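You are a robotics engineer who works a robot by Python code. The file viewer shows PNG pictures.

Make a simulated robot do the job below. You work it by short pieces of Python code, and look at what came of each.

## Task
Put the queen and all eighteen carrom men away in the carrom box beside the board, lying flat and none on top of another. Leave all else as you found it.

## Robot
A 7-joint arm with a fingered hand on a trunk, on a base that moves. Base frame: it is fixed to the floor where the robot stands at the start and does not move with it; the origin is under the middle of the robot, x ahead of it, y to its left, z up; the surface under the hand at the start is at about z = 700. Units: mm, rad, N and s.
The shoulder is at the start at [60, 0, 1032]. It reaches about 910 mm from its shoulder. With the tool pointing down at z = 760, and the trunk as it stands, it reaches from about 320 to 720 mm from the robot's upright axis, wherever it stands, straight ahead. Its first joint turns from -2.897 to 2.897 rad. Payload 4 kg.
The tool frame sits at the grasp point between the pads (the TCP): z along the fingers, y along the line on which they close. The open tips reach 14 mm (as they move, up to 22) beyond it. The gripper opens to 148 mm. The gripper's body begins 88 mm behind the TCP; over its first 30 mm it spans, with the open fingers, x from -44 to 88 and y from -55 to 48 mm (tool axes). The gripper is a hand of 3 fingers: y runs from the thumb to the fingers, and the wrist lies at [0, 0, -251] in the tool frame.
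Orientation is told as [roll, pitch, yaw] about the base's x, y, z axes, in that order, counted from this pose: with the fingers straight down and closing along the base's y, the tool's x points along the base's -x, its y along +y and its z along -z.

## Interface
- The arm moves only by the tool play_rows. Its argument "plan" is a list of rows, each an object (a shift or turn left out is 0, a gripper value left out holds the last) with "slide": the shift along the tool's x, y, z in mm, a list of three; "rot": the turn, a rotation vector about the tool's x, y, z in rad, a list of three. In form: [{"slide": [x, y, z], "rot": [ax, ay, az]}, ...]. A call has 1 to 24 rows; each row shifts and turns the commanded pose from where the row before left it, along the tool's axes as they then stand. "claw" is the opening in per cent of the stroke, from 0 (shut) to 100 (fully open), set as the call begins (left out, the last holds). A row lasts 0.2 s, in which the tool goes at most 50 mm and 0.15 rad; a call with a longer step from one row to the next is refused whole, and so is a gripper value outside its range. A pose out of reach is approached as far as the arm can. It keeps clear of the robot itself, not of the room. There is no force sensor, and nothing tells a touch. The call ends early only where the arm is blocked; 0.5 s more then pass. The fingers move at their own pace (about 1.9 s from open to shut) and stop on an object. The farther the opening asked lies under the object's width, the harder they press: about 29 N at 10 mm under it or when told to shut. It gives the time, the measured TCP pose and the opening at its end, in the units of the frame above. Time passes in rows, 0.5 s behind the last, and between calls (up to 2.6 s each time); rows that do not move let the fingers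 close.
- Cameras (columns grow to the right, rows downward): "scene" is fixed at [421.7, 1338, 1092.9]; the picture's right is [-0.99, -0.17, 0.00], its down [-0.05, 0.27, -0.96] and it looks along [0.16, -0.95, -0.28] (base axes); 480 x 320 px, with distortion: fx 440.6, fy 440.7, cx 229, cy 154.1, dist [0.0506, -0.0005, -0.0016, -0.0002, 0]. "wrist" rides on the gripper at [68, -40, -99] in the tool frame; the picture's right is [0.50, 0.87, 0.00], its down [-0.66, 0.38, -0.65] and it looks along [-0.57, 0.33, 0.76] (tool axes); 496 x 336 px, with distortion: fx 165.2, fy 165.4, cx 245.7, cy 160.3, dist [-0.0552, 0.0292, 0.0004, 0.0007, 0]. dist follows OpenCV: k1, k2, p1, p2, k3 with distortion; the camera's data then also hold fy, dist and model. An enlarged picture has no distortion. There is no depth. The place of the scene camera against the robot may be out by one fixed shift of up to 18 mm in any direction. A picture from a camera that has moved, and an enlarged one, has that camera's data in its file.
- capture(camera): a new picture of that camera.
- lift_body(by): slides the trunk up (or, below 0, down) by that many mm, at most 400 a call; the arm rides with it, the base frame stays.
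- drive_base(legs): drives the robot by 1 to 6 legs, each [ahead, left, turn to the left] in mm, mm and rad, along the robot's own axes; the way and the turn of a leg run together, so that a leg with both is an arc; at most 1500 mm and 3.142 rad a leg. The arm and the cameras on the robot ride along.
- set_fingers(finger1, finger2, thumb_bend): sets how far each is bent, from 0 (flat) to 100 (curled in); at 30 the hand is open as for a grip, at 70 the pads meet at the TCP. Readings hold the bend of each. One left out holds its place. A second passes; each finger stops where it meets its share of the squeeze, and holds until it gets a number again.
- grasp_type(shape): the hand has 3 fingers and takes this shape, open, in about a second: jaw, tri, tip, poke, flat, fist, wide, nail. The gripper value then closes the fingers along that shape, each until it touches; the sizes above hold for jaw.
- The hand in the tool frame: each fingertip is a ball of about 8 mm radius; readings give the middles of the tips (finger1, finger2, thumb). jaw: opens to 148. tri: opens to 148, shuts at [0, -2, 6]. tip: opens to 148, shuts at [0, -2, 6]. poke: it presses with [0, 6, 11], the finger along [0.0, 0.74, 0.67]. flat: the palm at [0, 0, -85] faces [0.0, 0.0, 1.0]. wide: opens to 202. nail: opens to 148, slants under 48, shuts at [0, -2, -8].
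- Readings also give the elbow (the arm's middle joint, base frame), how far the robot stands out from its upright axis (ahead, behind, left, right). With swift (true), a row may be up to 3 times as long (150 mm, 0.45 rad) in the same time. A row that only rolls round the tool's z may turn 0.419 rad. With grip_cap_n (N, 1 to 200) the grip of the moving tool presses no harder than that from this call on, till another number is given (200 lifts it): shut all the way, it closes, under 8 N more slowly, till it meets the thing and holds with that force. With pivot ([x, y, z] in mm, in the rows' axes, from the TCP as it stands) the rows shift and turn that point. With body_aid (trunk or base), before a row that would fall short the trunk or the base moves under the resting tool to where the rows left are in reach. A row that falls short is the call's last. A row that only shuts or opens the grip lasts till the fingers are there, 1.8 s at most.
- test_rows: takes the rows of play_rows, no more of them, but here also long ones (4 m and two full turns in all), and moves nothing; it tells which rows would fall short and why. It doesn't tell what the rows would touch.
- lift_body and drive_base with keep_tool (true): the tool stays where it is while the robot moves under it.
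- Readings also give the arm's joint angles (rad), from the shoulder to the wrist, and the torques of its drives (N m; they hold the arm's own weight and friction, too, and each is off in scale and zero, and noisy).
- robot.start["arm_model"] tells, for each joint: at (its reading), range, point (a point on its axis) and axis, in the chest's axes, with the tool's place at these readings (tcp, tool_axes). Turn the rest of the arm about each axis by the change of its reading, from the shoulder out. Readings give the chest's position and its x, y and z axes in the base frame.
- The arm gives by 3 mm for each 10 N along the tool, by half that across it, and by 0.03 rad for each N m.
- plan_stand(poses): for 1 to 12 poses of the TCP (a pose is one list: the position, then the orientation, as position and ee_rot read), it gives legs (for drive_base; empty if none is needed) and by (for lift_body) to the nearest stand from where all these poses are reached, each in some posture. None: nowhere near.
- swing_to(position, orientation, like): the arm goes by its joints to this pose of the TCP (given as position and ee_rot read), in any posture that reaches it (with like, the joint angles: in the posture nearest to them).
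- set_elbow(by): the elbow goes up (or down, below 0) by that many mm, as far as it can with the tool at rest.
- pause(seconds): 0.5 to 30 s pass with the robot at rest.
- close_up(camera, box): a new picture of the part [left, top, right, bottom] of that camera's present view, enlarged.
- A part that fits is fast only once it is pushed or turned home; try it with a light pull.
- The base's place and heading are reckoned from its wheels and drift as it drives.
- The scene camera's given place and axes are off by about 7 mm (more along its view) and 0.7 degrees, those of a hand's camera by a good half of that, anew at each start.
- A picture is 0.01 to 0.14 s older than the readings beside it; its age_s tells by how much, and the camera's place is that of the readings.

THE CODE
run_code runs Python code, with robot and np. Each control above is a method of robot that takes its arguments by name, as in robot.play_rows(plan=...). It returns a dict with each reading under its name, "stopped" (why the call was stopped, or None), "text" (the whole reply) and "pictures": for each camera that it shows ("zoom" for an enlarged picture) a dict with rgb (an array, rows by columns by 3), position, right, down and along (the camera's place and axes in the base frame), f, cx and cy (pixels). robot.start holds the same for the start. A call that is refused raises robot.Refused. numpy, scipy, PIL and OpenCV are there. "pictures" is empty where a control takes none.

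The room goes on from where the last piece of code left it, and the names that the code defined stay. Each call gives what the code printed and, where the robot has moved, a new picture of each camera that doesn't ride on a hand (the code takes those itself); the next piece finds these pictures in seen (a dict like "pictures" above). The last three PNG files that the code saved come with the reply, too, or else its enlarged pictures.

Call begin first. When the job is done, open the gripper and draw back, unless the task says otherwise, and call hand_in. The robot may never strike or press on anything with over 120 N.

Request:
begin()

```text
The code runs in /workdir/runs/start0.
time: 0.0
position: [204.3, -260.9, 856.1]
ee_rot: [0.001, 0.001, 0.001]
finger_gap: 147.8
shape: jaw
bend: [30.0, 30.0, 30.0]
fingertips: [[71.5, 41.4, 5.9], [-70.8, 40.7, 6.1], [0.1, -81.9, 6.0]]
joint angles: [1.265, 0.164, 0.206, 2.403, -0.061, 0.578, -2.58]
joint torques: [-0.7, -7.36, 0.06, -4.79, 0.05, -0.11, -0.09]
elbow: [93.8, -85.6, 1356.2]
trunk travel left (down, up): [-467.0, 123.0]
robot x, y, heading: [-1.1, 0.6, -0.001]
stands out: [285.0, 285.0, 328.0, 351.0]
chest position: [-0.6, 0.1, 1031.0]
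chest axes: [[1.0, 0.0, 0.0], [0.0, 1.0, 0.0], [0.0, 0.0, 1.0]]
at 0 s; pictures: scene
```

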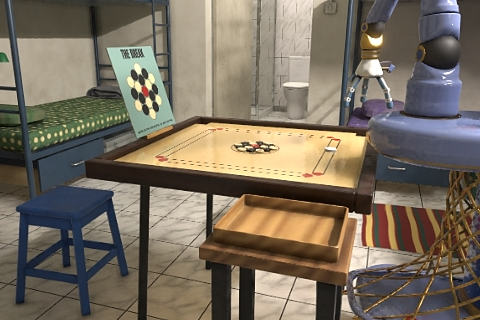

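```python
import numpy as np, cv2
from PIL import Image
print(robot.start.keys())
print(robot.start['arm_model'])
def save(p,name,s=1):
    im=Image.fromarray(np.array(p['rgb'],dtype=np.uint8))
    if s!=1: im=im.resize((int(im.width*s),int(im.height*s)),Image.LANCZOS)
    im.save(name)
r=robot.capture(camera='wrist'); print(r['text']); p=r['pictures']['wrist']; print({k:v for k,v in p.items() if k!='rgb'})
save(p,'w.png',2)
r=robot.close_up(camera='scene',box=[200,115,360,195]); p=r['pictures']['zoom']; print({k:v for k,v in p.items() if k!='rgb'}, np.shape(p['rgb'])); save(p,'z1.png')
r=robot.close_up(camera='scene',box=[180,170,390,310]); p=r['pictures']['zoom']; save(p,'z2.png')
```

```text
dict_keys(['stopped', 'text', 'time', 'position', 'ee_rot', 'finger_gap', 'shape', 'bend', 'fingertips', 'joint angles', 'joint torques', 'elbow', 'trunk travel left (down, up)', 'robot x, y, heading', 'stands out', 'chest position', 'chest axes', 'pictures', 'arm_model'])
{'at': [1.26449, 0.16389, 0.20647, 2.40402, -0.06091, 0.57805, -2.58047], 'range': [[-2.86234, 2.86234], [-1.46608, 2.05949], [-2.56563, 2.56563], [0.03491, 2.56563], [-2.86234, 2.86234], [-2.00713, 2.00713], [-3.00197, 3.00197]], 'point': [[60.0, 0.0, -161.7], [60.0, 0.0, 0.2], [65.0, -15.7, 99.8], [94.3, -83.7, 326.5], [138.8, -158.6, 259.7], [202.8, -260.3, 75.5], [202.8, -260.3, 5.5]], 'axis': [[0.0, 0.0, -1.0], [0.9535, 0.3015, 0.0], [0.0492, -0.1555, 0.9866], [0.8722, 0.488, 0.0334], [0.2909, -0.4625, -0.8376], [0.8466, 0.5322, 0.0001], [0.0001, 0.0001, -1.0]], 'slides': [False, False, False, False, False, False, False], 'tcp': [202.8, -260.3, -175.2], 'tool_axes': [[-1.0, 0.0, -0.0001], [0.0, 1.0, 0.0001], [0.0001, 0.0001, -1.0]]}
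taken
{'position': array([ 133.5, -301.9,  956. ]), 'right': array([-0.5004,  0.8658,  0.0019]), 'down': array([0.6559, 0.3777, 0.6536]), 'along': array([ 0.5651,  0.3283, -0.7569]), 'f': 165.2, 'cx': 245.7, 'cy': 160.3, 'fy': 165.4, 'dist': array([-0.0552,  0.0292,  0.0004,  0.0007,  0.    ]), 'model': 'radial', 'age_s': 0.043}
{'position': array([ 421.7, 1338. , 1092.9]), 'right': array([-0.9856, -0.1694,  0.    ]), 'down': array([-0.0466,  0.2711, -0.9614]), 'along': array([ 0.1628, -0.9475, -0.2751]), 'f': 1326.4, 'cx': 87.3, 'cy': 157.1, 'age_s': 0.05} (320, 480, 3)
at 0 s; pictures: w.png, z1.png, z2.png
```

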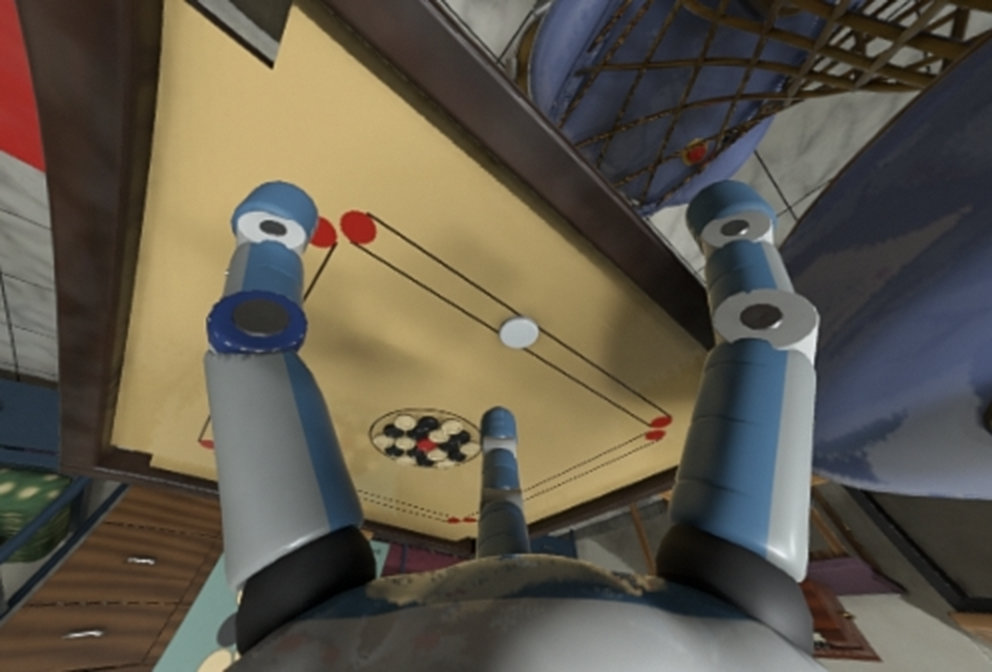

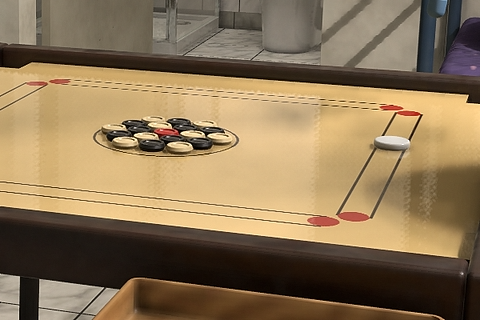

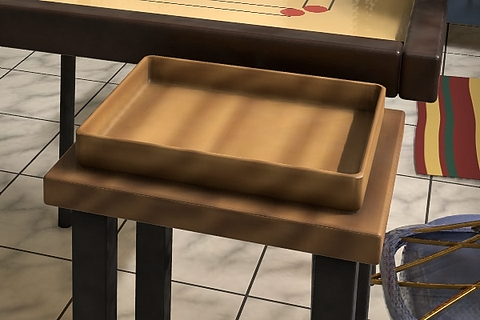

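```python
from scipy.spatial.transform import Rotation as Rot
R0=np.diag([-1.,1,-1])
def Rof(rpy): return Rot.from_euler('xyz',rpy).as_matrix()@R0
def rpyof(R): return Rot.from_matrix(R@R0.T).as_euler('xyz')
def Kof(p): return np.array([[p['f'],0,p['cx']],[0,p.get('fy',p['f']),p['cy']],[0,0,1.]])
def Dof(p): return np.array(p.get('dist',np.zeros(5)),float)
def ray(p,uv):
    uv=np.array(uv,float).reshape(-1,1,2)
    n=cv2.undistortPointsIter(uv,Kof(p),Dof(p),None,None,(3,100,1e-9)).reshape(-1,2)
    d=n[:,:1]*np.array(p['right'])+n[:,1:]*np.array(p['down'])+np.array(p['along'])
    return d/np.linalg.norm(d,axis=1,keepdims=True)
def onz(p,uv,z):
    d=ray(p,uv); o=np.array(p['position'],float)
    return o+d*((z-o[2])/d[:,2:3])
def proj(p,P):
    P=np.array(P,float).reshape(-1,3)-np.array(p['position'])
    C=np.stack([P@np.array(p['right']),P@np.array(p['down']),P@np.array(p['along'])],1)
    uv,_=cv2.projectPoints(C,np.zeros(3),np.zeros(3),Kof(p),Dof(p))
    return uv.reshape(-1,2)
def tri(obs):
    A=np.zeros((3,3));b=np.zeros(3)
    for p,uv in obs:
        d=ray(p,uv)[0];M=np.eye(3)-np.outer(d,d);A+=M;b+=M@np.array(p['position'])
    X=np.linalg.solve(A,b)
    return X,[np.round(proj(p,X)[0]-np.array(uv),1) for p,uv in obs]
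np.set_printoptions(precision=2,suppress=True,linewidth=160)
sc=robot.start['pictures']['scene']
w0=robot.capture(camera='wrist')['pictures']['wrist']
print({k:v for k,v in sc.items() if k!='rgb'})
z1=robot.close_up(camera='scene',box=[200,115,360,195])['pictures']['zoom']
z2=robot.close_up(camera='scene',box=[180,170,390,310])['pictures']['zoom']
print('queen',tri([(z1,(166,131)),(w0,(427/2,445/2))]))
print('striker',tri([(z1,(392,141)),(w0,(518/2,331/2))]))
print('red',tri([(z1,(408,113)),(w0,(358/2,227/2))]))
print('red',tri([(z1,(354,216)),(w0,(660/2,422/2))]))
print(onz(sc,[(86,160),(375,190),(378,128),(195,116)],720))
for z in (500,550,600,650):
    print(z,onz(z2,[(148,57),(384,86),(363,177),(76,133)],z))
save(sc,'s.png',2)
```

```text
{'position': array([ 421.7, 1338. , 1092.9]), 'right': array([-0.99, -0.17,  0.  ]), 'down': array([-0.05,  0.27, -0.96]), 'along': array([ 0.16, -0.95, -0.28]), 'f': 440.6, 'cx': 229.0, 'cy': 154.1, 'fy': 440.7, 'dist': array([ 0.05, -0.  , -0.  , -0.  ,  0.  ]), 'model': 'radial', 'age_s': 0.05}
queen (array([ 586.16, -151.35,  699.59]), [array([-1.3, -2.5]), array([ 0.5, -1.1])])
striker (array([ 326.6 , -156.67,  695.14]), [array([ 0., -0.]), array([ 0. , -0.1])])
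red (array([ 298.62, -340.  ,  684.81]), [array([-0.9, -0.7]), array([ 0.5, -0.8])])
red (array([374.86, 121.59, 694.27]), [array([-0. , -0.1]), array([ 0., -0.])])
[[1043.49  186.97  720.  ]
 [ 246.6   301.86  720.  ]
 [ 138.93 -401.98  720.  ]
 [ 893.06 -521.49  720.  ]]
500 [[ 623.27 -174.58  500.  ]
 [ 258.96 -116.2   500.  ]
 [ 308.57  181.45  500.  ]
 [ 680.47  119.89  500.  ]]
550 [[606.27 -47.02 550.  ]
 [272.68   6.44 550.  ]
 [318.11 278.98 550.  ]
 [658.65 222.61 550.  ]]
600 [[589.27  80.54 600.  ]
 [286.41 129.07 600.  ]
 [327.65 376.52 600.  ]
 [636.83 325.34 600.  ]]
650 [[572.28 208.09 650.  ]
 [300.13 251.71 650.  ]
 [337.19 474.05 650.  ]
 [615.   428.06 650.  ]]
at 0 s; pictures: s.png
```

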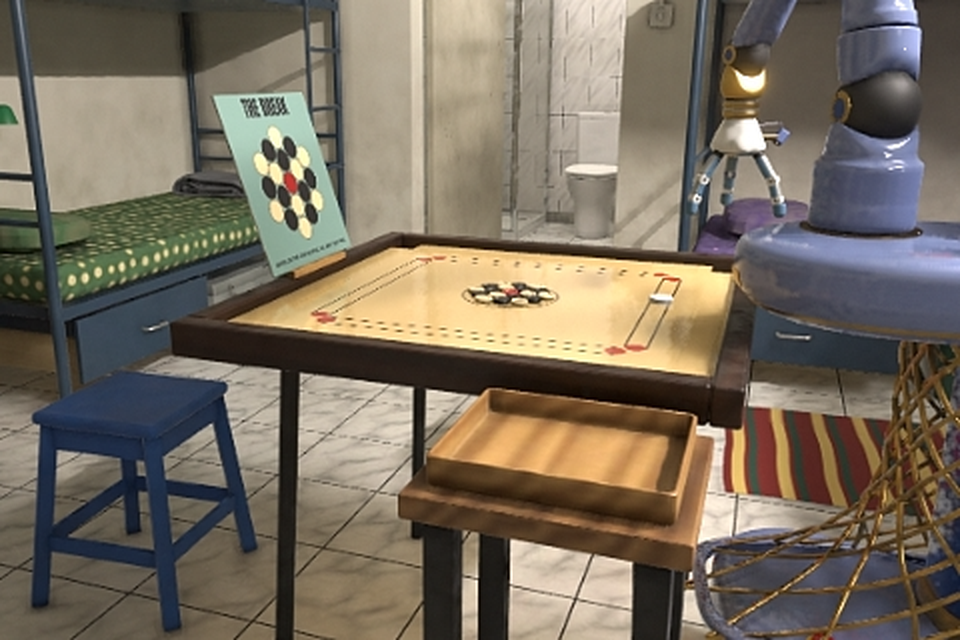

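```python
ST={}
def upd(r):
    ST.update({k:v for k,v in r.items() if k not in('pictures',)})
    if r.get('stopped'): print('STOPPED',r['stopped'])
    return r
upd(robot.start)
def pose(): return np.array(ST['position'],float),Rof(ST['ee_rot'])
def show(): print('t',ST['time'],'pos',ST['position'],'rot',ST['ee_rot'],'gap',ST['finger_gap'],'tips',ST['fingertips'],'bend',ST['bend'])
for sh in ['tip','poke','nail']:
    upd(robot.grasp_type(shape=sh)); print(sh); show()
    if sh!='poke':
        for c in (50,32,27,20,10,0):
            r=upd(robot.play_rows(plan=[{}]*4,claw=c)); print(c); show()
            if sh=='nail' and c==27: save(robot.capture(camera='wrist')['pictures']['wrist'],'w_nail.png',2); save(robot.close_up(camera='scene',box=[325,50,415,110])['pictures']['zoom'],'z_nail.png',2)
    else:
        save(robot.close_up(camera='scene',box=[325,50,415,110])['pictures']['zoom'],'z_poke.png',2)
print(r['text'], r['pictures'].keys())
```

```text
tip
t 0.9 pos [204.3, -260.9, 856.1] rot [0.001, 0.001, 0.001] gap 147.8 tips [[71.5, 41.4, 5.9], [-70.8, 40.7, 6.1], [0.1, -81.9, 6.0]] bend [30.0, 30.0, 30.0]
50
t 3.2 pos [204.3, -260.9, 856.1] rot [0.001, 0.001, 0.001] gap 73.0 tips [[38.4, 21.9, 6.3], [-38.0, 21.3, 5.9], [-0.5, -45.2, 6.4]] bend [50.0, 50.0, 50.0]
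32
t 4.8 pos [204.3, -260.9, 856.0] rot [0.001, 0.001, 0.001] gap 47.1 tips [[27.1, 15.9, 6.1], [-26.9, 16.0, 5.4], [0.1, -32.6, 6.2]] bend [57.0, 57.0, 57.0]
27
t 6.0 pos [204.3, -260.9, 856.1] rot [0.001, 0.001, 0.001] gap 38.6 tips [[23.6, 14.2, 6.6], [-24.1, 14.4, 5.6], [0.2, -27.4, 6.2]] bend [59.0, 59.0, 59.0]
20
t 7.5 pos [204.3, -260.9, 856.0] rot [0.001, 0.001, 0.001] gap 29.1 tips [[20.1, 11.1, 6.0], [-19.9, 10.7, 6.5], [0.1, -23.6, 6.3]] bend [62.0, 62.0, 62.0]
10
t 9.1 pos [204.3, -260.9, 856.0] rot [0.001, 0.001, 0.001] gap 15.0 tips [[12.7, 7.1, 5.3], [-13.6, 7.4, 4.4], [0.2, -15.9, 4.9]] bend [66.0, 66.0, 66.0]
0
t 10.6 pos [204.3, -260.9, 856.0] rot [0.001, 0.001, 0.001] gap 0.1 tips [[5.4, 4.0, 6.3], [-5.7, 4.4, 5.8], [-1.0, -3.7, 6.3]] bend [71.0, 71.0, 70.0]
poke
t 12.2 pos [204.3, -260.9, 856.1] rot [0.001, 0.001, 0.001] gap 0.1 tips [[15.3, 8.5, -30.0], [-13.5, 7.8, -29.3], [0.7, 1.3, 5.7]] bend [78.0, 78.0, 91.0]
nail
t 13.1 pos [204.3, -260.9, 856.0] rot [0.001, 0.001, 0.001] gap 146.6 tips [[70.5, 41.0, 6.2], [-68.7, 40.3, 5.5], [-0.8, -78.7, 7.1]] bend [30.0, 31.0, 31.0]
50
t 15.7 pos [204.3, -260.9, 856.0] rot [0.001, 0.001, 0.001] gap 74.1 tips [[39.0, 22.6, 5.1], [-38.8, 22.5, 5.8], [-0.1, -44.4, 5.6]] bend [50.0, 50.0, 50.0]
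32
t 17.4 pos [204.3, -260.9, 856.0] rot [0.001, 0.001, 0.001] gap 48.1 tips [[26.8, 16.3, -8.2], [-27.5, 16.3, -7.6], [-0.6, -32.9, -7.6]] bend [61.0, 61.0, 49.0]
27
t 18.9 pos [204.2, -260.9, 856.0] rot [0.001, 0.001, 0.001] gap 38.8 tips [[24.0, 13.6, -8.0], [-24.4, 14.5, -7.5], [-0.3, -27.9, -7.9]] bend [63.0, 64.0, 52.0]
20
t 20.2 pos [204.3, -260.9, 856.0] rot [0.001, 0.001, 0.001] gap 28.0 tips [[19.3, 10.7, -8.1], [-20.3, 11.1, -7.4], [0.3, -22.9, -7.5]] bend [67.0, 67.0, 55.0]
10
t 21.6 pos [204.3, -260.9, 856.1] rot [0.001, 0.001, 0.001] gap 14.9 tips [[12.2, 7.1, -8.7], [-13.9, 7.4, -7.5], [-1.1, -15.2, -8.0]] bend [72.0, 71.0, 59.0]
0
t 23.2 pos [204.3, -260.9, 856.1] rot [0.001, 0.001, 0.001] gap 0.1 tips [[5.4, 4.3, -8.9], [-6.0, 3.4, -8.7], [-0.3, -4.9, -8.5]] bend [75.0, 75.0, 84.0]
time: 23.2
position: [204.3, -260.9, 856.1]
ee_rot: [0.001, 0.001, 0.001]
finger_gap: 0.1
shape: nail
bend: [75.0, 75.0, 84.0]
fingertips: [[5.4, 4.3, -8.9], [-6.0, 3.4, -8.7], [-0.3, -4.9, -8.5]]
joint angles: [1.265, 0.164, 0.206, 2.403, -0.061, 0.578, -2.58]
joint torques: [-0.62, -7.28, 0.13, -4.81, 0.05, -0.09, -0.09]
elbow: [93.8, -85.6, 1356.2]
joints allow a turn about the tool's z of: [6.283, -0.524]
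trunk travel left (down, up): [-467.0, 123.0]
robot x, y, heading: [-1.1, 0.6, -0.001]
stands out: [261.0, 285.0, 328.0, 322.0]
chest position: [-0.6, 0.1, 1031.0]
chest axes: [[1.0, 0.0, 0.0], [0.0, 1.0, 0.0], [0.0, 0.0, 1.0]] dict_keys([])
at 23 s; pictures: scene, z_poke.png, w_nail.png, z_nail.png
```

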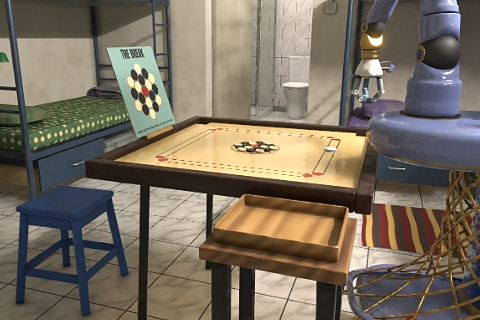

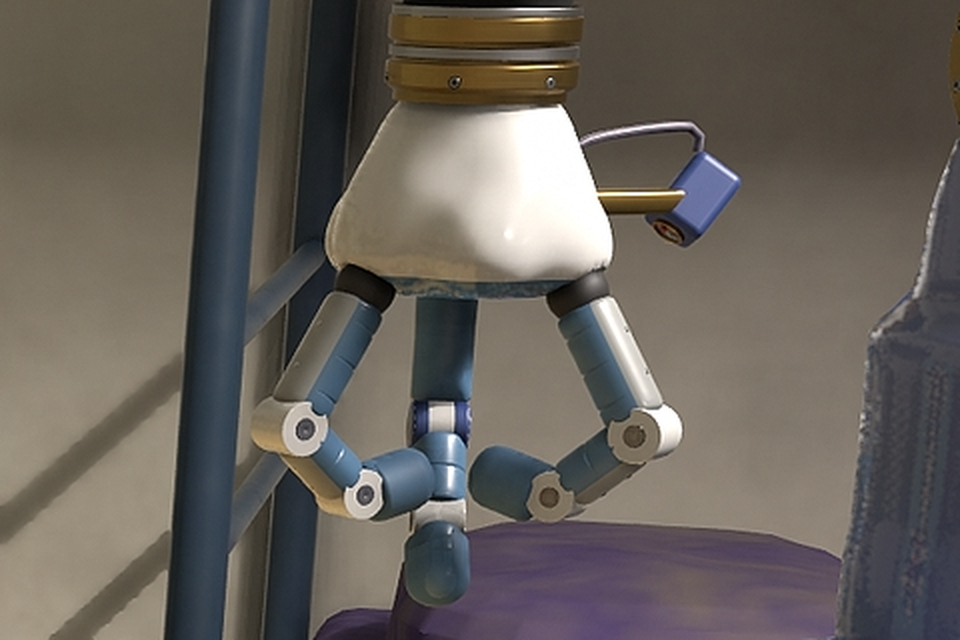

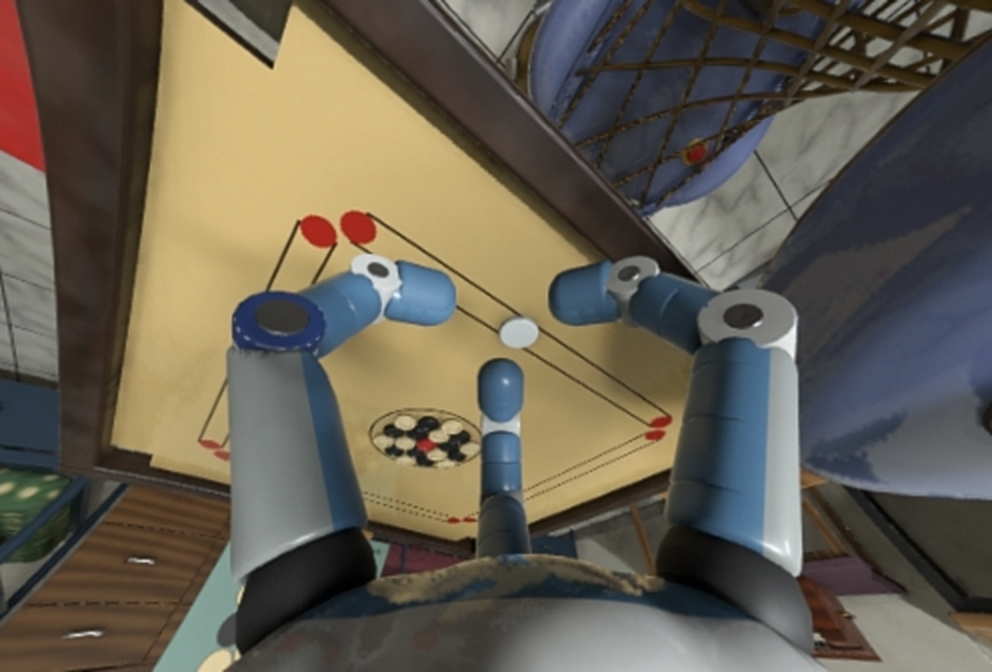

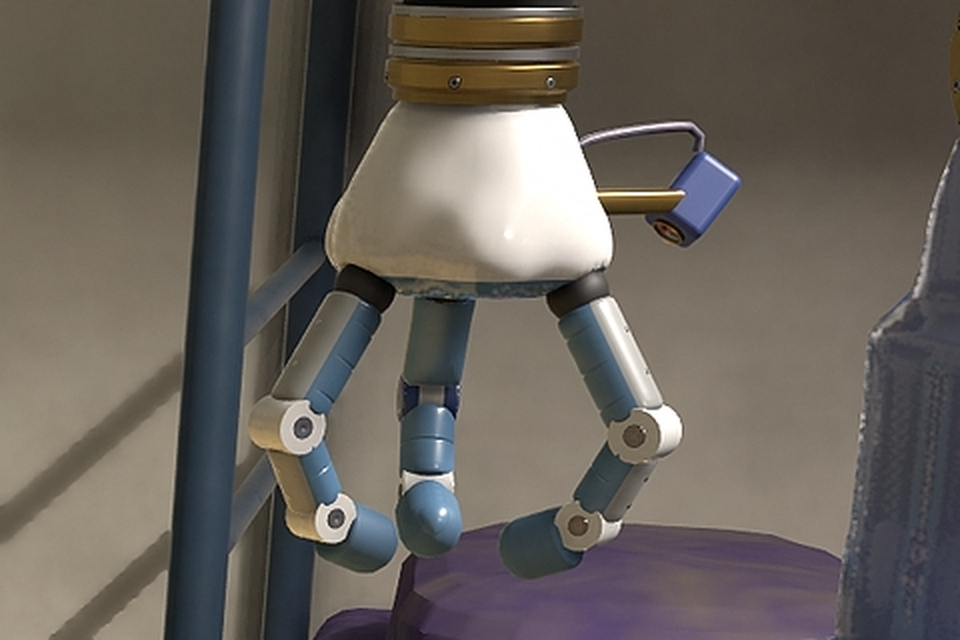

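```python
def rows_to(p0,Ra,p1,Rb,step=40,rstep=0.12,n=None):
    rv=Rot.from_matrix(Ra.T@Rb).as_rotvec()
    d=np.array(p1,float)-p0
    if n is None: n=max(1,int(np.ceil(np.linalg.norm(d)/step-1e-9)),int(np.ceil(np.linalg.norm(rv)/rstep-1e-9)))
    rows=[];R=Ra.copy()
    for i in range(n):
        rows.append({'slide':[float(v) for v in R.T@(d/n)],'rot':[float(v) for v in rv/n]})
        R=R@Rot.from_rotvec(rv/n).as_matrix()
    return rows
def play(rows,**kw):
    r=None
    for i in range(0,len(rows),24):
        r=upd(robot.play_rows(plan=rows[i:i+24],**kw))
        if r.get('stopped'): break
    return r
def move(p1,Rb=None,step=40,rstep=0.12,**kw):
    p0,Ra=pose()
    if Rb is None: Rb=Ra
    r=play(rows_to(p0,Ra,p1,Rb,step,rstep),**kw)
    e=np.array(ST['position'])-np.array(p1)
    if np.linalg.norm(e)>3: print('pos err',e, r['text'][:300])
    return r
def Rz(yaw): return Rof([0,0,yaw])
def wcap(): return robot.capture(camera='wrist')['pictures']['wrist']
def zoom(cam,box): return robot.close_up(camera=cam,box=[float(b) for b in box])['pictures']['zoom']
upd(robot.grasp_type(shape='jaw'))
move([400,-230,860],Rz(0)); 
move([560,-165,830],Rz(0)); show(); print(ST['joint angles'])
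w1=wcap(); save(w1,'w.png',2)
c=proj(w1,[586,-151,703])[0]; print(c)
zz1=zoom('wrist',[c[0]-75,c[1]-50,c[0]+75,c[1]+50]); save(zz1,'z.png',2)
```

```text
t 27.1 pos [560.5, -163.4, 830.2] rot [0.0, 0.003, 0.0] gap 147.3 tips [[71.1, 41.5, 6.5], [-70.2, 41.0, 6.2], [-0.1, -81.8, 5.3]] bend [30.0, 30.0, 30.0]
[0.499, 0.757, 0.271, 1.511, -0.237, 0.908, -1.721]
[245.16 115.12]
at 27 s; pictures: scene, w.png, z.png
```

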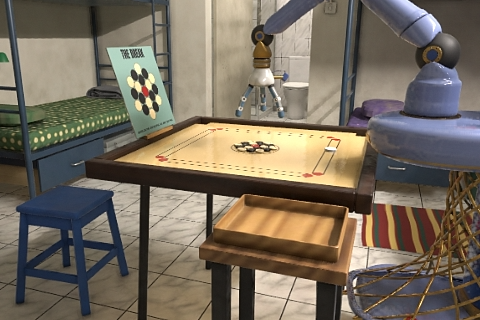

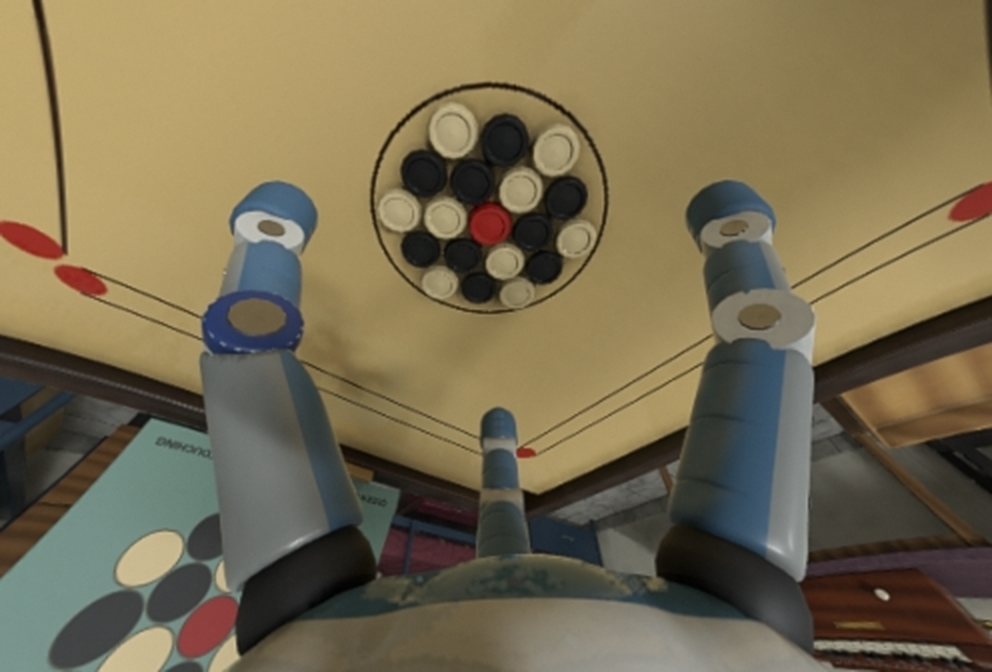

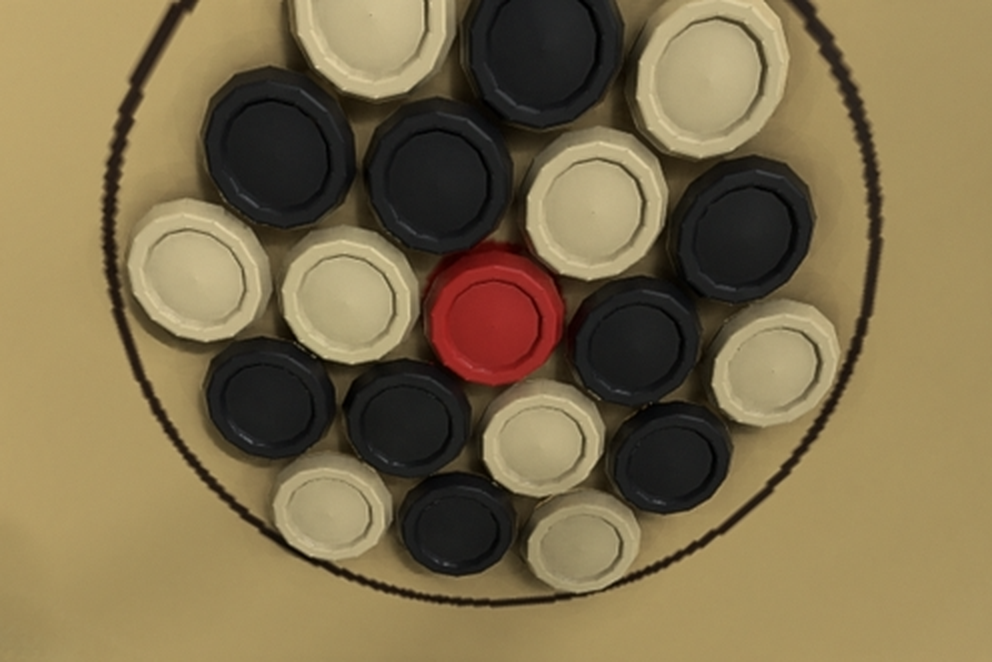

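```python
def look(P,half=100,z=None):
    """zoom on world point P with about half mm around it"""
    w=wcap()
    P=np.array(P,float)
    a=np.linspace(0,2*np.pi,24)
    uv=proj(w,P+half*np.stack([np.cos(a),np.sin(a),0*a],1))
    l,t=uv.min(0);r_,b=uv.max(0)
    box=[max(0,l),max(0,t),min(496,r_),min(336,b)]
    p=zoom('wrist',box)
    p['tcp'],p['R']=pose(); w['tcp'],w['R']=pose()
    return p,w
def rect(p,c,z,half=100,s=4):
    """top-down: image up=+x, left=+y"""
    hx,hy=(half,half) if np.isscalar(half) else half
    i=np.arange(int(2*hx*s)); j=np.arange(int(2*hy*s))
    X=c[0]+hx-(i+.5)/s; Y=c[1]+hy-(j+.5)/s
    XX,YY=np.meshgrid(X,Y,indexing='ij')
    P=np.stack([XX.ravel(),YY.ravel(),np.full(XX.size,z)],1)-np.array(p['position'])
    x=P@np.array(p['right']);y=P@np.array(p['down']);zc=P@np.array(p['along'])
    zc=np.maximum(zc,1e-3);x/=zc;y/=zc
    k1,k2,p1,p2,k3=Dof(p);r2=x*x+y*y;g=1+k1*r2+k2*r2*r2+k3*r2**3
    xd=x*g+2*p1*x*y+p2*(r2+2*x*x);yd=y*g+p1*(r2+2*y*y)+2*p2*x*y
    u=(p['f']*xd+p['cx']).reshape(XX.shape).astype(np.float32);v=(p.get('fy',p['f'])*yd+p['cy']).reshape(XX.shape).astype(np.float32)
    return cv2.remap(np.array(p['rgb'],np.uint8),u,v,cv2.INTER_CUBIC,borderMode=cv2.BORDER_CONSTANT)
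views=[]
C0=np.array([586,-151,703.])
def camhere(yaw,off,h):
    return np.array([C0[0]+off[0],C0[1]+off[1],h])
for yaw,off,h in [(0,(-26,-14),830),(0,(30,15),800),(0.8,(0,0),800),(-0.8,(0,0),790),(-1.3,(-10,20),830)]:
    move(camhere(yaw,off,h),Rz(yaw)); show(); print(ST['joint angles'])
    views.append(look(C0,90))
ims=[rect(v[0],C0,703,90,2.5) for v in views]
Image.fromarray(np.vstack([np.hstack(ims[:3]),np.hstack(ims[3:]+[ims[0]*0])])).save('r.png')
```

```text
t 27.5 pos [560.1, -167.1, 829.1] rot [0.002, -0.006, 0.001] gap 147.3 tips [[71.1, 41.5, 6.5], [-70.2, 41.0, 6.2], [-0.1, -81.8, 5.3]] bend [30.0, 30.0, 30.0]
[0.508, 0.752, 0.274, 1.524, -0.236, 0.894, -1.728]
t 28.4 pos [614.6, -135.4, 802.0] rot [-0.008, 0.002, 0.0] gap 147.3 tips [[71.1, 41.5, 6.5], [-70.2, 41.0, 6.2], [-0.1, -81.8, 5.3]] bend [30.0, 30.0, 30.0]
[0.384, 0.92, 0.257, 1.29, -0.257, 0.963, -1.649]
t 30.2 pos [586.3, -152.1, 797.4] rot [0.002, -0.01, 0.797] gap 147.3 tips [[71.1, 41.5, 6.5], [-70.2, 41.0, 6.2], [-0.1, -81.8, 5.3]] bend [30.0, 30.0, 30.0]
[0.564, 0.89, 0.445, 1.422, -0.421, 0.922, -2.377]
t 33.3 pos [587.4, -150.4, 792.3] rot [-0.002, 0.001, -0.801] gap 147.3 tips [[71.1, 41.5, 6.5], [-70.2, 41.0, 6.2], [-0.1, -81.8, 5.3]] bend [30.0, 30.0, 30.0]
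[0.328, 0.86, 0.077, 1.415, -0.077, 0.871, -0.998]
t 34.7 pos [575.6, -131.3, 830.3] rot [-0.004, -0.001, -1.305] gap 147.3 tips [[71.1, 41.5, 6.5], [-70.2, 41.0, 6.2], [-0.1, -81.8, 5.3]] bend [30.0, 30.0, 30.0]
[0.22, 0.75, -0.038, 1.492, 0.03, 0.901, -0.534]
at 35 s; pictures: scene, r.png
```

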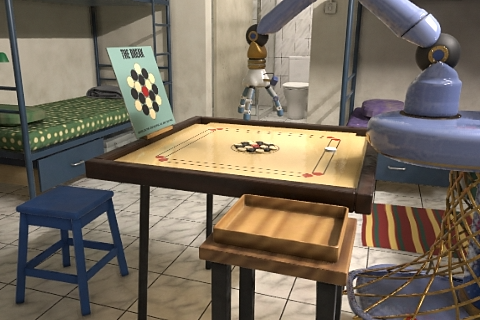

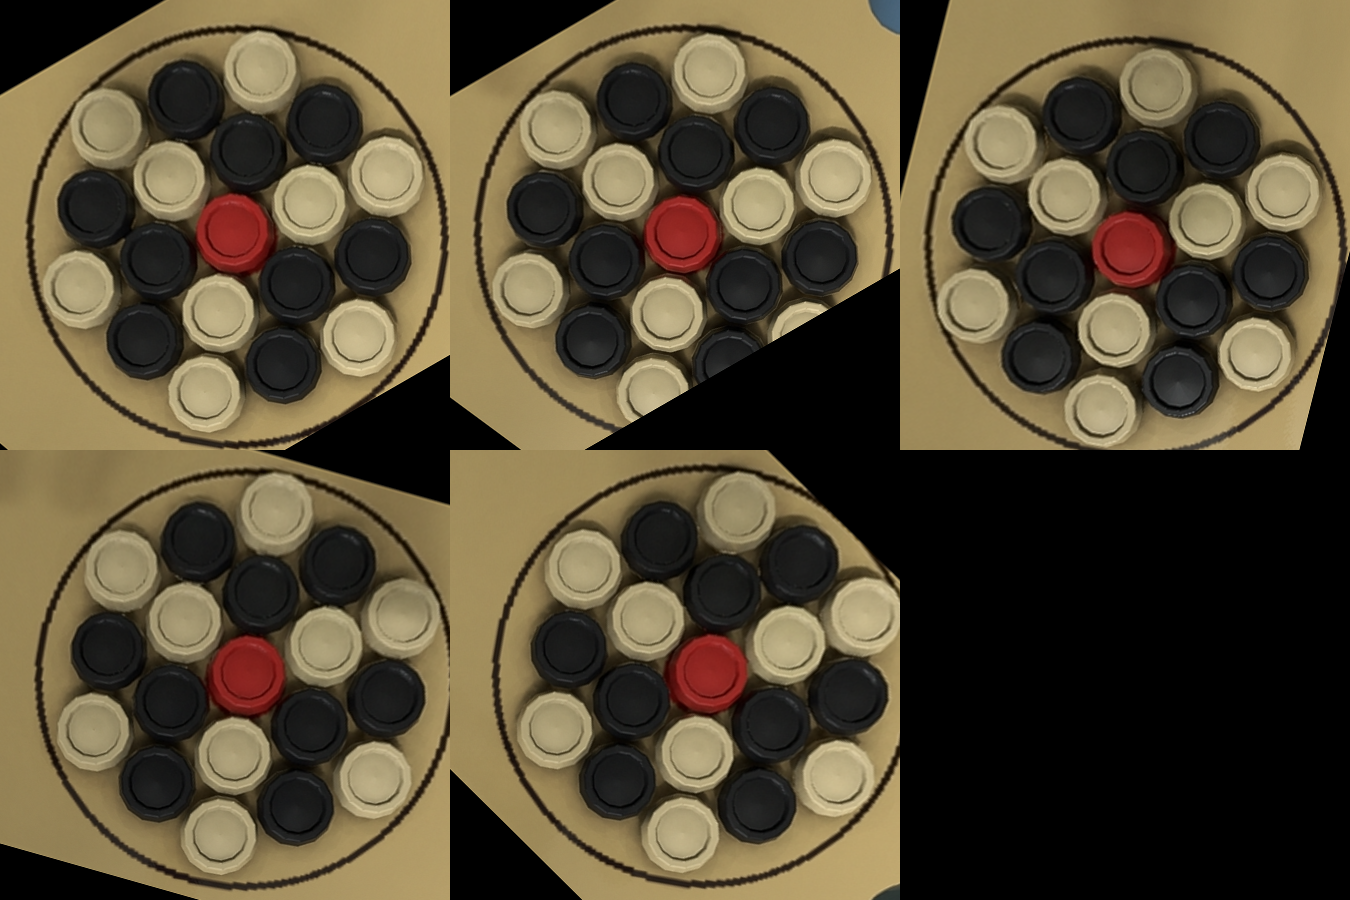

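```python
from scipy.signal import fftconvolve
from scipy.ndimage import maximum_filter, gaussian_filter
def ringscore(im,s,radii=((10.0,0.7,1.0),(14.6,0.7,0.8))):
    valid=cv2.erode((im.astype(int).sum(2)>0).astype(np.uint8),np.ones((9,9)))
    L=np.log(im.astype(np.float32)+12)
    Jxx=0;Jxy=0;Jyy=0
    for c in range(3):
        g=gaussian_filter(L[...,c],0.3*s)
        gy,gx=np.gradient(g); gx=gx*s; gy=gy*s
        Jxx=Jxx+gx*gx;Jxy=Jxy+gx*gy;Jyy=Jyy+gy*gy
    m=Jxx+Jyy+0.004
    A=(Jxx-Jyy)/m*valid;B=2*Jxy/m*valid
    n=int(17*s);yy,xx=np.mgrid[-n:n+1,-n:n+1]/s;rr=np.hypot(xx,yy)+1e-9
    W=0
    for r0,w,a in radii:
        k=np.exp(-.5*((rr-r0)/w)**2);W=W+a*k/k.sum()
    W=W/W.sum()
    return fftconvolve(A,W*(xx*xx-yy*yy)/rr**2,'same')+fftconvolve(B,W*2*xx*yy/rr**2,'same')
def detect(p,c,z,half=100,s=3,thr=0.38,ret=False):
    hx,hy=(half,half) if np.isscalar(half) else half
    im=rect(p,c,z,half,s); S=gaussian_filter(ringscore(im,s),0.3*s)
    pk=(S==maximum_filter(S,int(24*s)))&(S>thr)
    out=[]
    for i,j in zip(*np.nonzero(pk)):
        if i<1 or j<1 or i>=S.shape[0]-1 or j>=S.shape[1]-1: continue
        di=.5*(S[i-1,j]-S[i+1,j])/(S[i-1,j]-2*S[i,j]+S[i+1,j]);dj=.5*(S[i,j-1]-S[i,j+1])/(S[i,j-1]-2*S[i,j]+S[i,j+1])
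        col=im[max(0,i-4*s):i+4*s,max(0,j-4*s):j+4*s].reshape(-1,3).mean(0)
        k='K' if col.max()<80 else ('Q' if col[0]>1.8*col[1] else 'W')
        out.append((c[0]+hx-(i+di+.5)/s,c[1]+hy-(j+dj+.5)/s,float(S[i,j]),k))
    if ret:
        im=im.copy()
        for n,(x,y,sc_,k) in enumerate(out):
            q=(int((c[1]+hy-y)*s),int((c[0]+hx-x)*s))
            cv2.circle(im,q,int(15*s),(0,255,0),1,cv2.LINE_AA);cv2.circle(im,q,2,(0,255,0),-1)
            cv2.putText(im,str(n),(q[0]+3,q[1]-3),0,0.5,(0,120,255),1,cv2.LINE_AA)
        return out,im
    return out
ds=[];ims=[]
for v in views:
    d,im=detect(v[0],C0,703,90,3,ret=True);ds.append(d);ims.append(im);print(len(d),np.sort([x[2] for x in d]))
Image.fromarray(np.vstack([np.hstack(ims[:3]),np.hstack(ims[3:]+[ims[0]*0])])).save('r.png')
```

```text
19 [0.55 0.57 0.58 0.59 0.59 0.59 0.6  0.61 0.62 0.63 0.63 0.64 0.64 0.65 0.68 0.68 0.68 0.69 0.7 ]
17 [0.43 0.58 0.6  0.61 0.61 0.62 0.63 0.65 0.66 0.67 0.67 0.69 0.7  0.71 0.72 0.73 0.75]
19 [0.53 0.55 0.55 0.57 0.58 0.59 0.6  0.6  0.62 0.62 0.63 0.63 0.64 0.66 0.66 0.69 0.69 0.7  0.71]
19 [0.57 0.58 0.6  0.6  0.62 0.62 0.62 0.62 0.62 0.63 0.63 0.63 0.64 0.64 0.64 0.65 0.69 0.7  0.7 ]
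19 [0.53 0.54 0.56 0.57 0.57 0.58 0.59 0.59 0.61 0.62 0.63 0.63 0.65 0.65 0.66 0.68 0.68 0.68 0.69]
at 35 s; pictures: r.png
```

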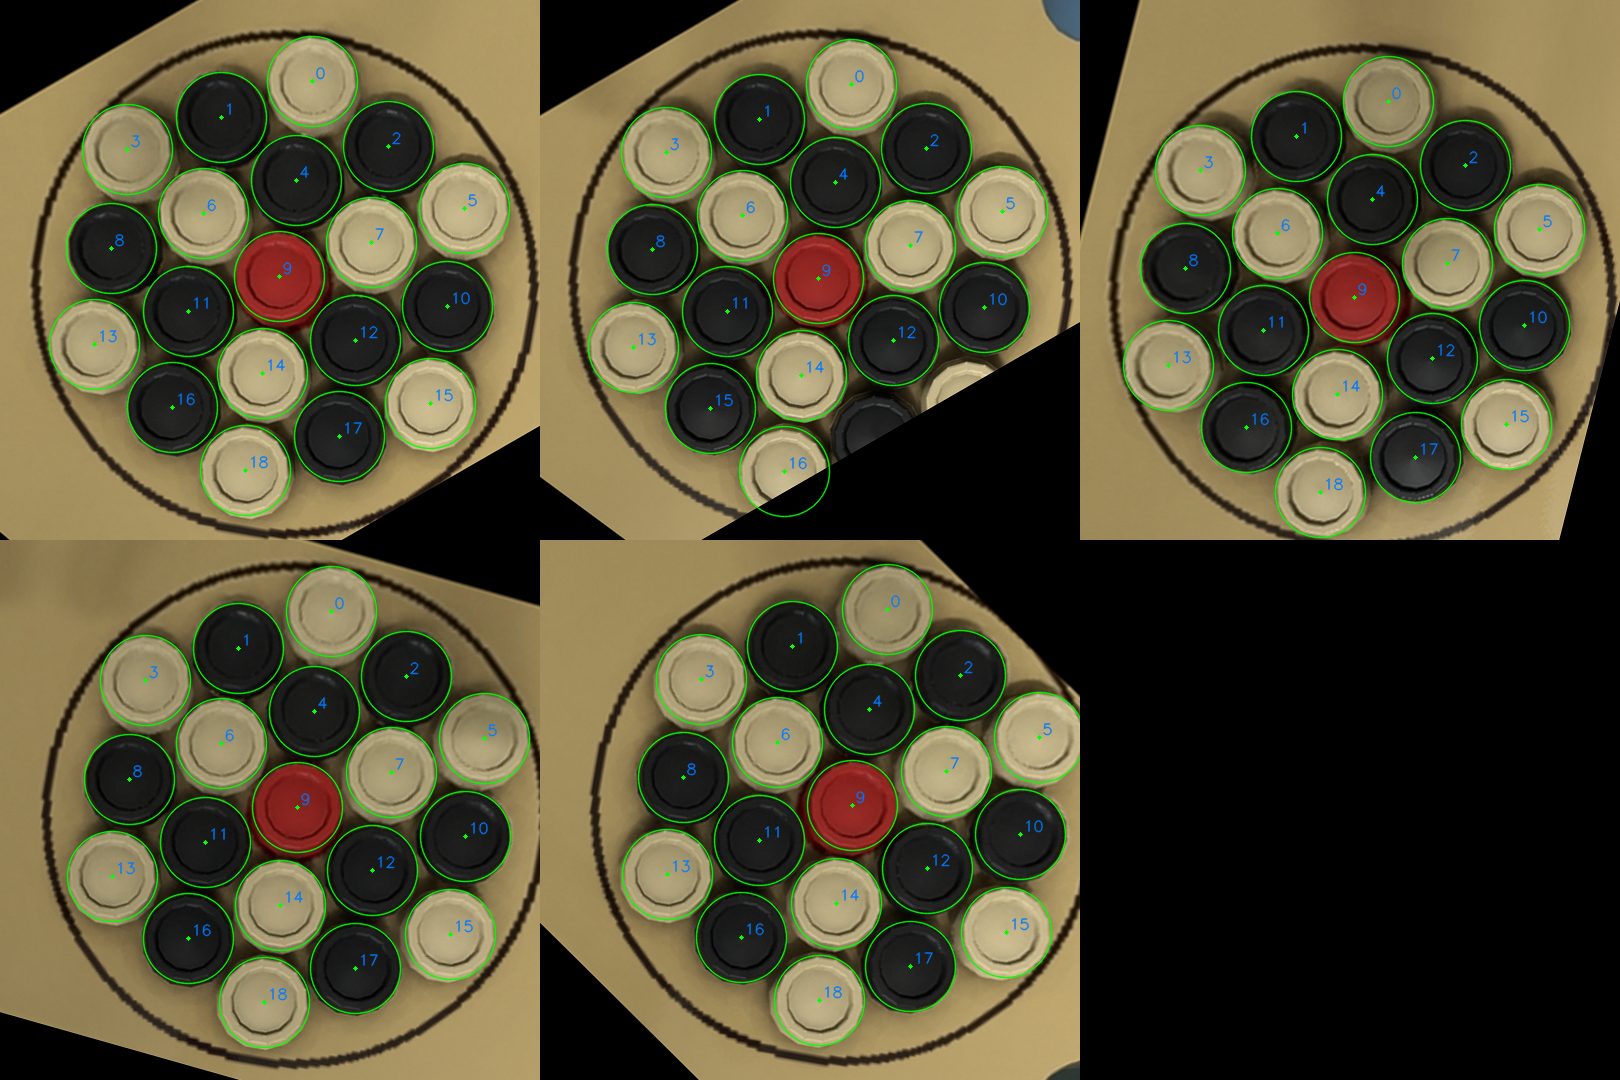

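```python
CMD=list(pose()); ERR=[]
def move(p1,Rb=None,step=40,rstep=0.12,n=None,extra=0,**kw):
    p0,Ra=CMD
    if Rb is None: Rb=Ra
    rows=rows_to(p0,Ra,p1,Rb,step,rstep,n)+[{}]*extra
    r=play(rows,**kw)
    CMD[0]=np.array(p1,float);CMD[1]=Rb.copy()
    p,R=pose(); e=p-CMD[0]; er=Rot.from_matrix(R@Rb.T).as_rotvec()
    ERR.append(np.r_[e,er*1000])
    if np.linalg.norm(e)>5: print('pos err',e,'|', r['text'][:200].replace('\n',' '))
    return r
for rpy,off,h in [((0,0,-1.9),(0,0),800),((0,0,-1.3),(0,0),780),((0,0.3,-0.6),(-30,0),810),((0.3,0,0),(0,20),810),((0,0,0),(0,0),770),((-0.25,-0.2,0),(10,-10),820),((0,0,0.6),(-20,-20),850),((0,0,1.2),(0,0),800),((0,0,0.5),(0,0),775),((0,0,0),(0,0),800),((0,0,0),(-30,0),800),((0,0,0),(0,0),800)]:
    move(camhere(0,off,h),Rof(rpy)); print(ERR[-1],ST['joint angles'])
    views.append(look(C0,90)); views[-1][0]['cmd']=(CMD[0].copy(),CMD[1].copy())
```

```text
[ 0.1   0.   -1.6   1.9  -0.64  9.  ] [0.175, 0.848, -0.166, 1.426, 0.164, 0.883, -0.07]
[-0.2   0.   -2.6  -0.82  2.89 12.  ] [0.264, 0.876, -0.023, 1.428, 0.021, 0.838, -0.576]
[ 0.3  -1.1  -0.3  -0.56 -0.83  9.  ] [0.433, 0.974, 0.185, 1.175, -0.073, 1.29, -1.255]
[-1.2   0.9  -1.9  -1.98 -4.01  8.  ] [0.63, 0.93, 0.433, 1.34, -0.072, 1.021, -1.883]
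[-0.6  -0.9  -1.1  -1.99 -2.01  8.  ] [0.438, 0.911, 0.248, 1.428, -0.265, 0.834, -1.684]
[ 1.7   0.5  -0.3  -0.95 -7.    7.8 ] [0.232, 0.705, 0.042, 1.667, -0.447, 0.56, -1.4]
[ 0.   -0.5   0.1  -5.12 -8.41 10.98] [0.6, 0.757, 0.417, 1.478, -0.347, 0.97, -2.271]
[ 0.    0.4  -0.3  -2.09  2.94 13.  ] [0.6, 0.909, 0.518, 1.421, -0.504, 0.948, -2.735]
[ 0.5  -0.5  -0.9   0.08 -2.23  2.  ] [0.503, 0.916, 0.351, 1.426, -0.365, 0.862, -2.115]
[ 1.3   0.6   1.    0.02 -5.    8.  ] [0.442, 0.853, 0.251, 1.426, -0.243, 0.888, -1.696]
[ 1.7  -1.    0.7  -2.95 -9.02 10.99] [0.45, 0.775, 0.222, 1.574, -0.213, 0.808, -1.724]
[-0.3 -2.3  0.5 -1.  -0.   9. ] [0.426, 0.85, 0.222, 1.424, -0.215, 0.888, -1.721]
at 51 s; pictures: scene, 078_zoom.png, 081_zoom.png, 084_zoom.png
```

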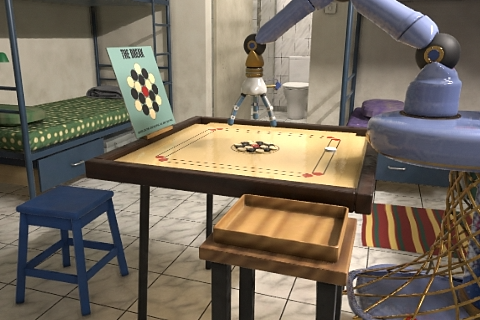

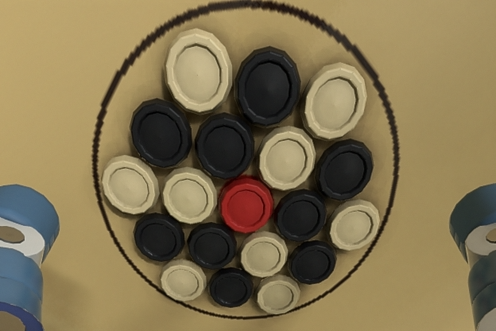

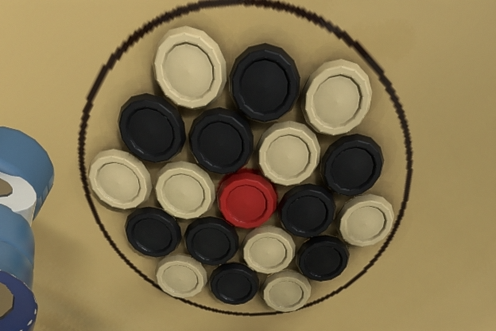

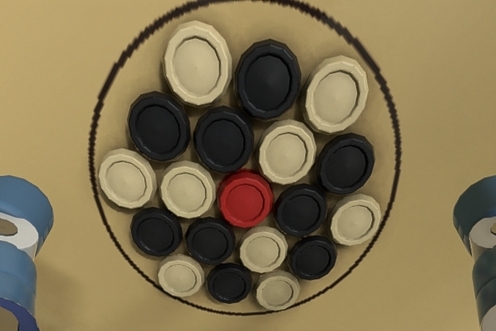

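```python
from scipy.optimize import least_squares
ref=np.array([d[:2] for d in ds[0]])
OBS=[]
for vi,(p,w) in enumerate(views):
    d=detect(p,C0,703,90,3,thr=0.5)
    D=np.array([x[:2] for x in d]); sh=np.zeros(2)
    for it in range(3):
        idx=np.linalg.norm(D[:,None]-sh-ref[None],axis=2).argmin(1); sh=np.median(D-ref[idx],0)
    uv=proj(p,np.c_[D,np.full(len(D),703.)])
    # ray in nominal camera frame -> tool frame
    Rc=np.stack([p['right'],p['down'],p['along']],1)
    n=np.c_[(uv[:,0]-p['cx'])/p['f'],(uv[:,1]-p['cy'])/p['f'],np.ones(len(uv))]
    OBS.append((vi,idx,n)); 
    print(vi,len(d),sh, p['R'].T@(np.array(p['position'])-p['tcp']), np.round((p['R'].T@Rc).ravel(),4).tolist())
```

```text
0 19 [0. 0.] [ 68.24 -40.33 -99.99] [0.4984, -0.6573, -0.5653, 0.8669, 0.3776, 0.3252, -0.0003, -0.6522, 0.7581]
1 16 [-0.69  0.43] [ 67.5  -39.18 -97.95] [0.4991, -0.6549, -0.5674, 0.8665, 0.377, 0.3271, -0.0002, -0.6548, 0.7557]
2 19 [-6.77  1.53] [  68.48  -40.57 -101.77] [0.5014, -0.6554, -0.5648, 0.8652, 0.3797, 0.3275, -0.0002, -0.6529, 0.7574]
3 19 [ 3.08 -5.96] [ 66.93 -40.99 -99.65] [0.5012, -0.655, -0.5655, 0.8654, 0.3786, 0.3284, -0.001, -0.654, 0.7565]
4 19 [  3.63 -11.07] [ 68.02 -38.96 -99.11] [0.5009, -0.6533, -0.5676, 0.8655, 0.3787, 0.3277, 0.0008, -0.6554, 0.7553]
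5 18 [ -1.38 -12.59] [ 67.81 -40.75 -98.26] [0.5008, -0.6543, -0.5666, 0.8656, 0.3802, 0.3259, 0.0022, -0.6537, 0.7568]
6 19 [ 2.71 -9.86] [  67.34  -40.3  -100.18] [0.5006, -0.6534, -0.5678, 0.8657, 0.3778, 0.3285, -0.0002, -0.6559, 0.7548]
7 19 [ 1.18 -2.78] [ 68.96 -40.27 -99.19] [0.5007, -0.6545, -0.5664, 0.8655, 0.3793, 0.3269, 0.0009, -0.6541, 0.7565]
8 16 [0.77 0.88] [  68.32  -41.49 -100.8 ] [0.5009, -0.6535, -0.5675, 0.8656, 0.3776, 0.3288, -0.0006, -0.6559, 0.7548]
9 19 [ 0.23 -0.02] [ 67.23 -41.16 -98.85] [0.5006, -0.6545, -0.5667, 0.8657, 0.3773, 0.3289, -0.0013, -0.6552, 0.7554]
10 18 [-0.24 -0.59] [ 68.36 -41.07 -98.6 ] [0.4997, -0.6561, -0.5654, 0.8662, 0.3793, 0.3254, 0.001, -0.6524, 0.7578]
11 19 [-4.11  1.84] [  68.39  -41.6  -100.2 ] [0.4979, -0.6561, -0.5671, 0.8672, 0.3754, 0.3271, -0.0016, -0.6547, 0.7559]
12 18 [-10.58   0.89] [ 70.08 -39.88 -99.37] [0.4991, -0.6543, -0.5681, 0.8666, 0.378, 0.3259, 0.0015, -0.655, 0.7557]
13 19 [-2.94  2.55] [  67.9   -40.41 -100.1 ] [0.5, -0.6552, -0.5664, 0.8659, 0.3769, 0.3285, -0.0017, -0.6548, 0.7558]
14 19 [0.54 0.51] [ 68.44 -41.35 -99.04] [0.4975, -0.6562, -0.5673, 0.8674, 0.3768, 0.3249, 0.0005, -0.6538, 0.7566]
15 19 [-0.23 -0.52] [ 68.67 -40.83 -98.1 ] [0.497, -0.6573, -0.5665, 0.8677, 0.3748, 0.3263, -0.0022, -0.6537, 0.7567]
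16 19 [-1.74 -1.24] [ 69.47 -41.27 -98.46] [0.5014, -0.6537, -0.5669, 0.8651, 0.3799, 0.3275, 0.0013, -0.6546, 0.756]
at 51 s; pictures: none, as the robot has not moved
```

```python
def Rcam(p): return np.stack([p['right'],p['down'],p['along']],1)
for p,w in views[5:]:
    c,R=p['cmd']; print(R.T@(np.array(p['position'])-c), Rot.from_matrix(Rcam(p)@(np.array([[.5,-.655,-.5665],[.866,.378,.327],[0,-.6545,.7561]])).T@R.T).as_rotvec()*1000, np.array(p['position'])-np.array(w['position']))
def res(x):
    dt=x[:3];dR=Rot.from_rotvec(x[3:6]).as_matrix();z=x[6];M=x[7:].reshape(-1,2);o=[]
    for vi,idx,n in OBS:
        p=views[vi][0];Rc=Rcam(p)
        org=np.array(p['position'])+Rc@dt;d=n@(Rc@dR).T
        P=org+d*((z-org[2])/d[:,2:3]);o.append((P[:,:2]-M[idx]).ravel())
    return np.concatenate(o)
x0=np.r_[np.zeros(6),703,ref.ravel()]
f=least_squares(res,x0,loss='soft_l1',f_scale=1);print(f.x[:3],f.x[3:6]*1000,f.x[6],np.std(f.fun))
k=0
for vi,idx,n in OBS:
    r_=f.fun[k:k+2*len(idx)].reshape(-1,2);k+=2*len(idx);print(vi,r_.mean(0),r_.std(0))
M=f.x[7:].reshape(-1,2);print(M[9],np.linalg.norm(M-M[9],axis=1))
```

```text
[ 67.27 -41.26 -96.8 ] [2.29 1.69 9.98] [0. 0. 0.]
[ 66.9 -41.  -97.7] [-2.21  1.24 12.79] [0. 0. 0.]
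[ 67.79 -41.34 -99.2 ] [-1.21 -0.56 10.18] [0. 0. 0.]
[ 69.3  -41.59 -98.7 ] [-0.42 -5.78  8.5 ] [0. 0. 0.]
[ 67.7 -42.4 -97.7] [-0.21 -2.38  8.68] [0. 0. 0.]
[ 67.37 -40.89 -97.48] [-2.95 -5.44  6.72] [0. 0. 0.]
[  68.62  -41.86 -100.4 ] [-3.99 -7.18  8.62] [0. 0. 0.]
[ 68.88 -40.84 -99.2 ] [-0.98  1.54 12.01] [0. 0. 0.]
[ 67.82 -41.12 -99.1 ] [ 1.46 -1.09  2.1 ] [0. 0. 0.]
[ 67.3 -41.3 -99.7] [-0.79 -4.68  5.21] [0. 0. 0.]
[ 67.4 -42.3 -98.3] [-1.46 -7.32  7.58] [0. 0. 0.]
[ 69.4 -44.1 -99. ] [-1.98 -0.98 10.78] [0. 0. 0.]
[-3.33 -3.9  -5.52] [0.86 0.73 2.65] 707.1976165147232 0.6918026578251453
0 [-0.11 -0.17] [0.14 0.11]
1 [-0.08  0.7 ] [0.22 0.3 ]
2 [-0.25 -0.33] [0.23 0.31]
3 [ 0.09 -0.21] [0.19 0.23]
4 [ 1.34 -0.84] [0.19 0.43]
5 [-0.44  1.07] [0.39 0.7 ]
6 [0.2  0.12] [0.18 0.41]
7 [-0.54  0.53] [0.19 0.11]
8 [ 0.23 -0.19] [0.21 0.16]
9 [ 0.35 -0.26] [0.12 0.18]
10 [-0.39  0.32] [0.15 0.25]
11 [ 0.5  -0.08] [0.19 0.28]
12 [-0.64  0.19] [0.28 0.32]
13 [0.95 0.72] [0.2  0.32]
14 [0.73 0.47] [0.2  0.14]
15 [-0.49 -0.67] [0.24 0.33]
16 [-1.5  -1.42] [0.14 0.35]
[ 578.35 -160.63] [65.01 55.83 55.86 65.16 32.19 64.86 32.54 32.38 55.97  0.   56.03 32.07 32.4  65.05 32.47 65.01 55.92 56.05 64.94]
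at 51 s; pictures: none, as the robot has not moved
```

```python
CAL_dt=f.x[:3].copy();CAL_dR=Rot.from_rotvec(f.x[3:6]).as_matrix();ZT=707.2
MEN0=M.copy()
def cal(p):
    q=dict(p);Rc=Rcam(p);q['position']=np.array(p['position'])+Rc@CAL_dt;Rn=Rc@CAL_dR
    q['right'],q['down'],q['along']=Rn.T;q['tcp'],q['R']=pose();q['cmd']=(CMD[0].copy(),CMD[1].copy());return q
def wcap(): return cal(robot.capture(camera='wrist')['pictures']['wrist'])
def zoom(cam,box):
    p=robot.close_up(camera=cam,box=[float(b) for b in box])['pictures']['zoom']
    return cal(p) if cam=='wrist' else p
def recenter(n=12):
    e=np.mean(ERR[-n:],0);CMD[0]=CMD[0]+e[:3];CMD[1]=Rot.from_rotvec(e[3:]/1000).as_matrix()@CMD[1];print('recenter',e);ERR.clear()
recenter()
move([560,0,860],Rz(0.3));move([470,380,860],Rz(0.6));show();print(ST['joint angles'])
b1=wcap();save(b1,'b1.png',2)
move([470,400,860],Rz(-0.6));b2=wcap();save(b2,'b2.png',2);print(ERR)
```

```text
recenter [ 0.27 -0.33 -0.56 -1.29 -2.78  8.98]
t 54.4 pos [470.8, 380.7, 859.4] rot [-0.003, 0.005, 0.601] gap 147.3 tips [[71.1, 41.5, 6.5], [-70.2, 41.0, 6.2], [-0.1, -81.8, 5.3]] bend [30.0, 30.0, 30.0]
[-0.494, 0.829, 0.431, 1.316, -0.358, 1.079, -1.199]
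[array([-2.3 ,  2.6 , -0.7 , -4.18, -3.39,  2.99]), array([ 0.8 ,  0.7 , -0.6 , -5.3 ,  2.43,  1.01]), array([-0.1 ,  1.1 ,  0.9 , -2.72,  3.09, -8.  ])]
at 57 s; pictures: scene, b1.png, b2.png
```

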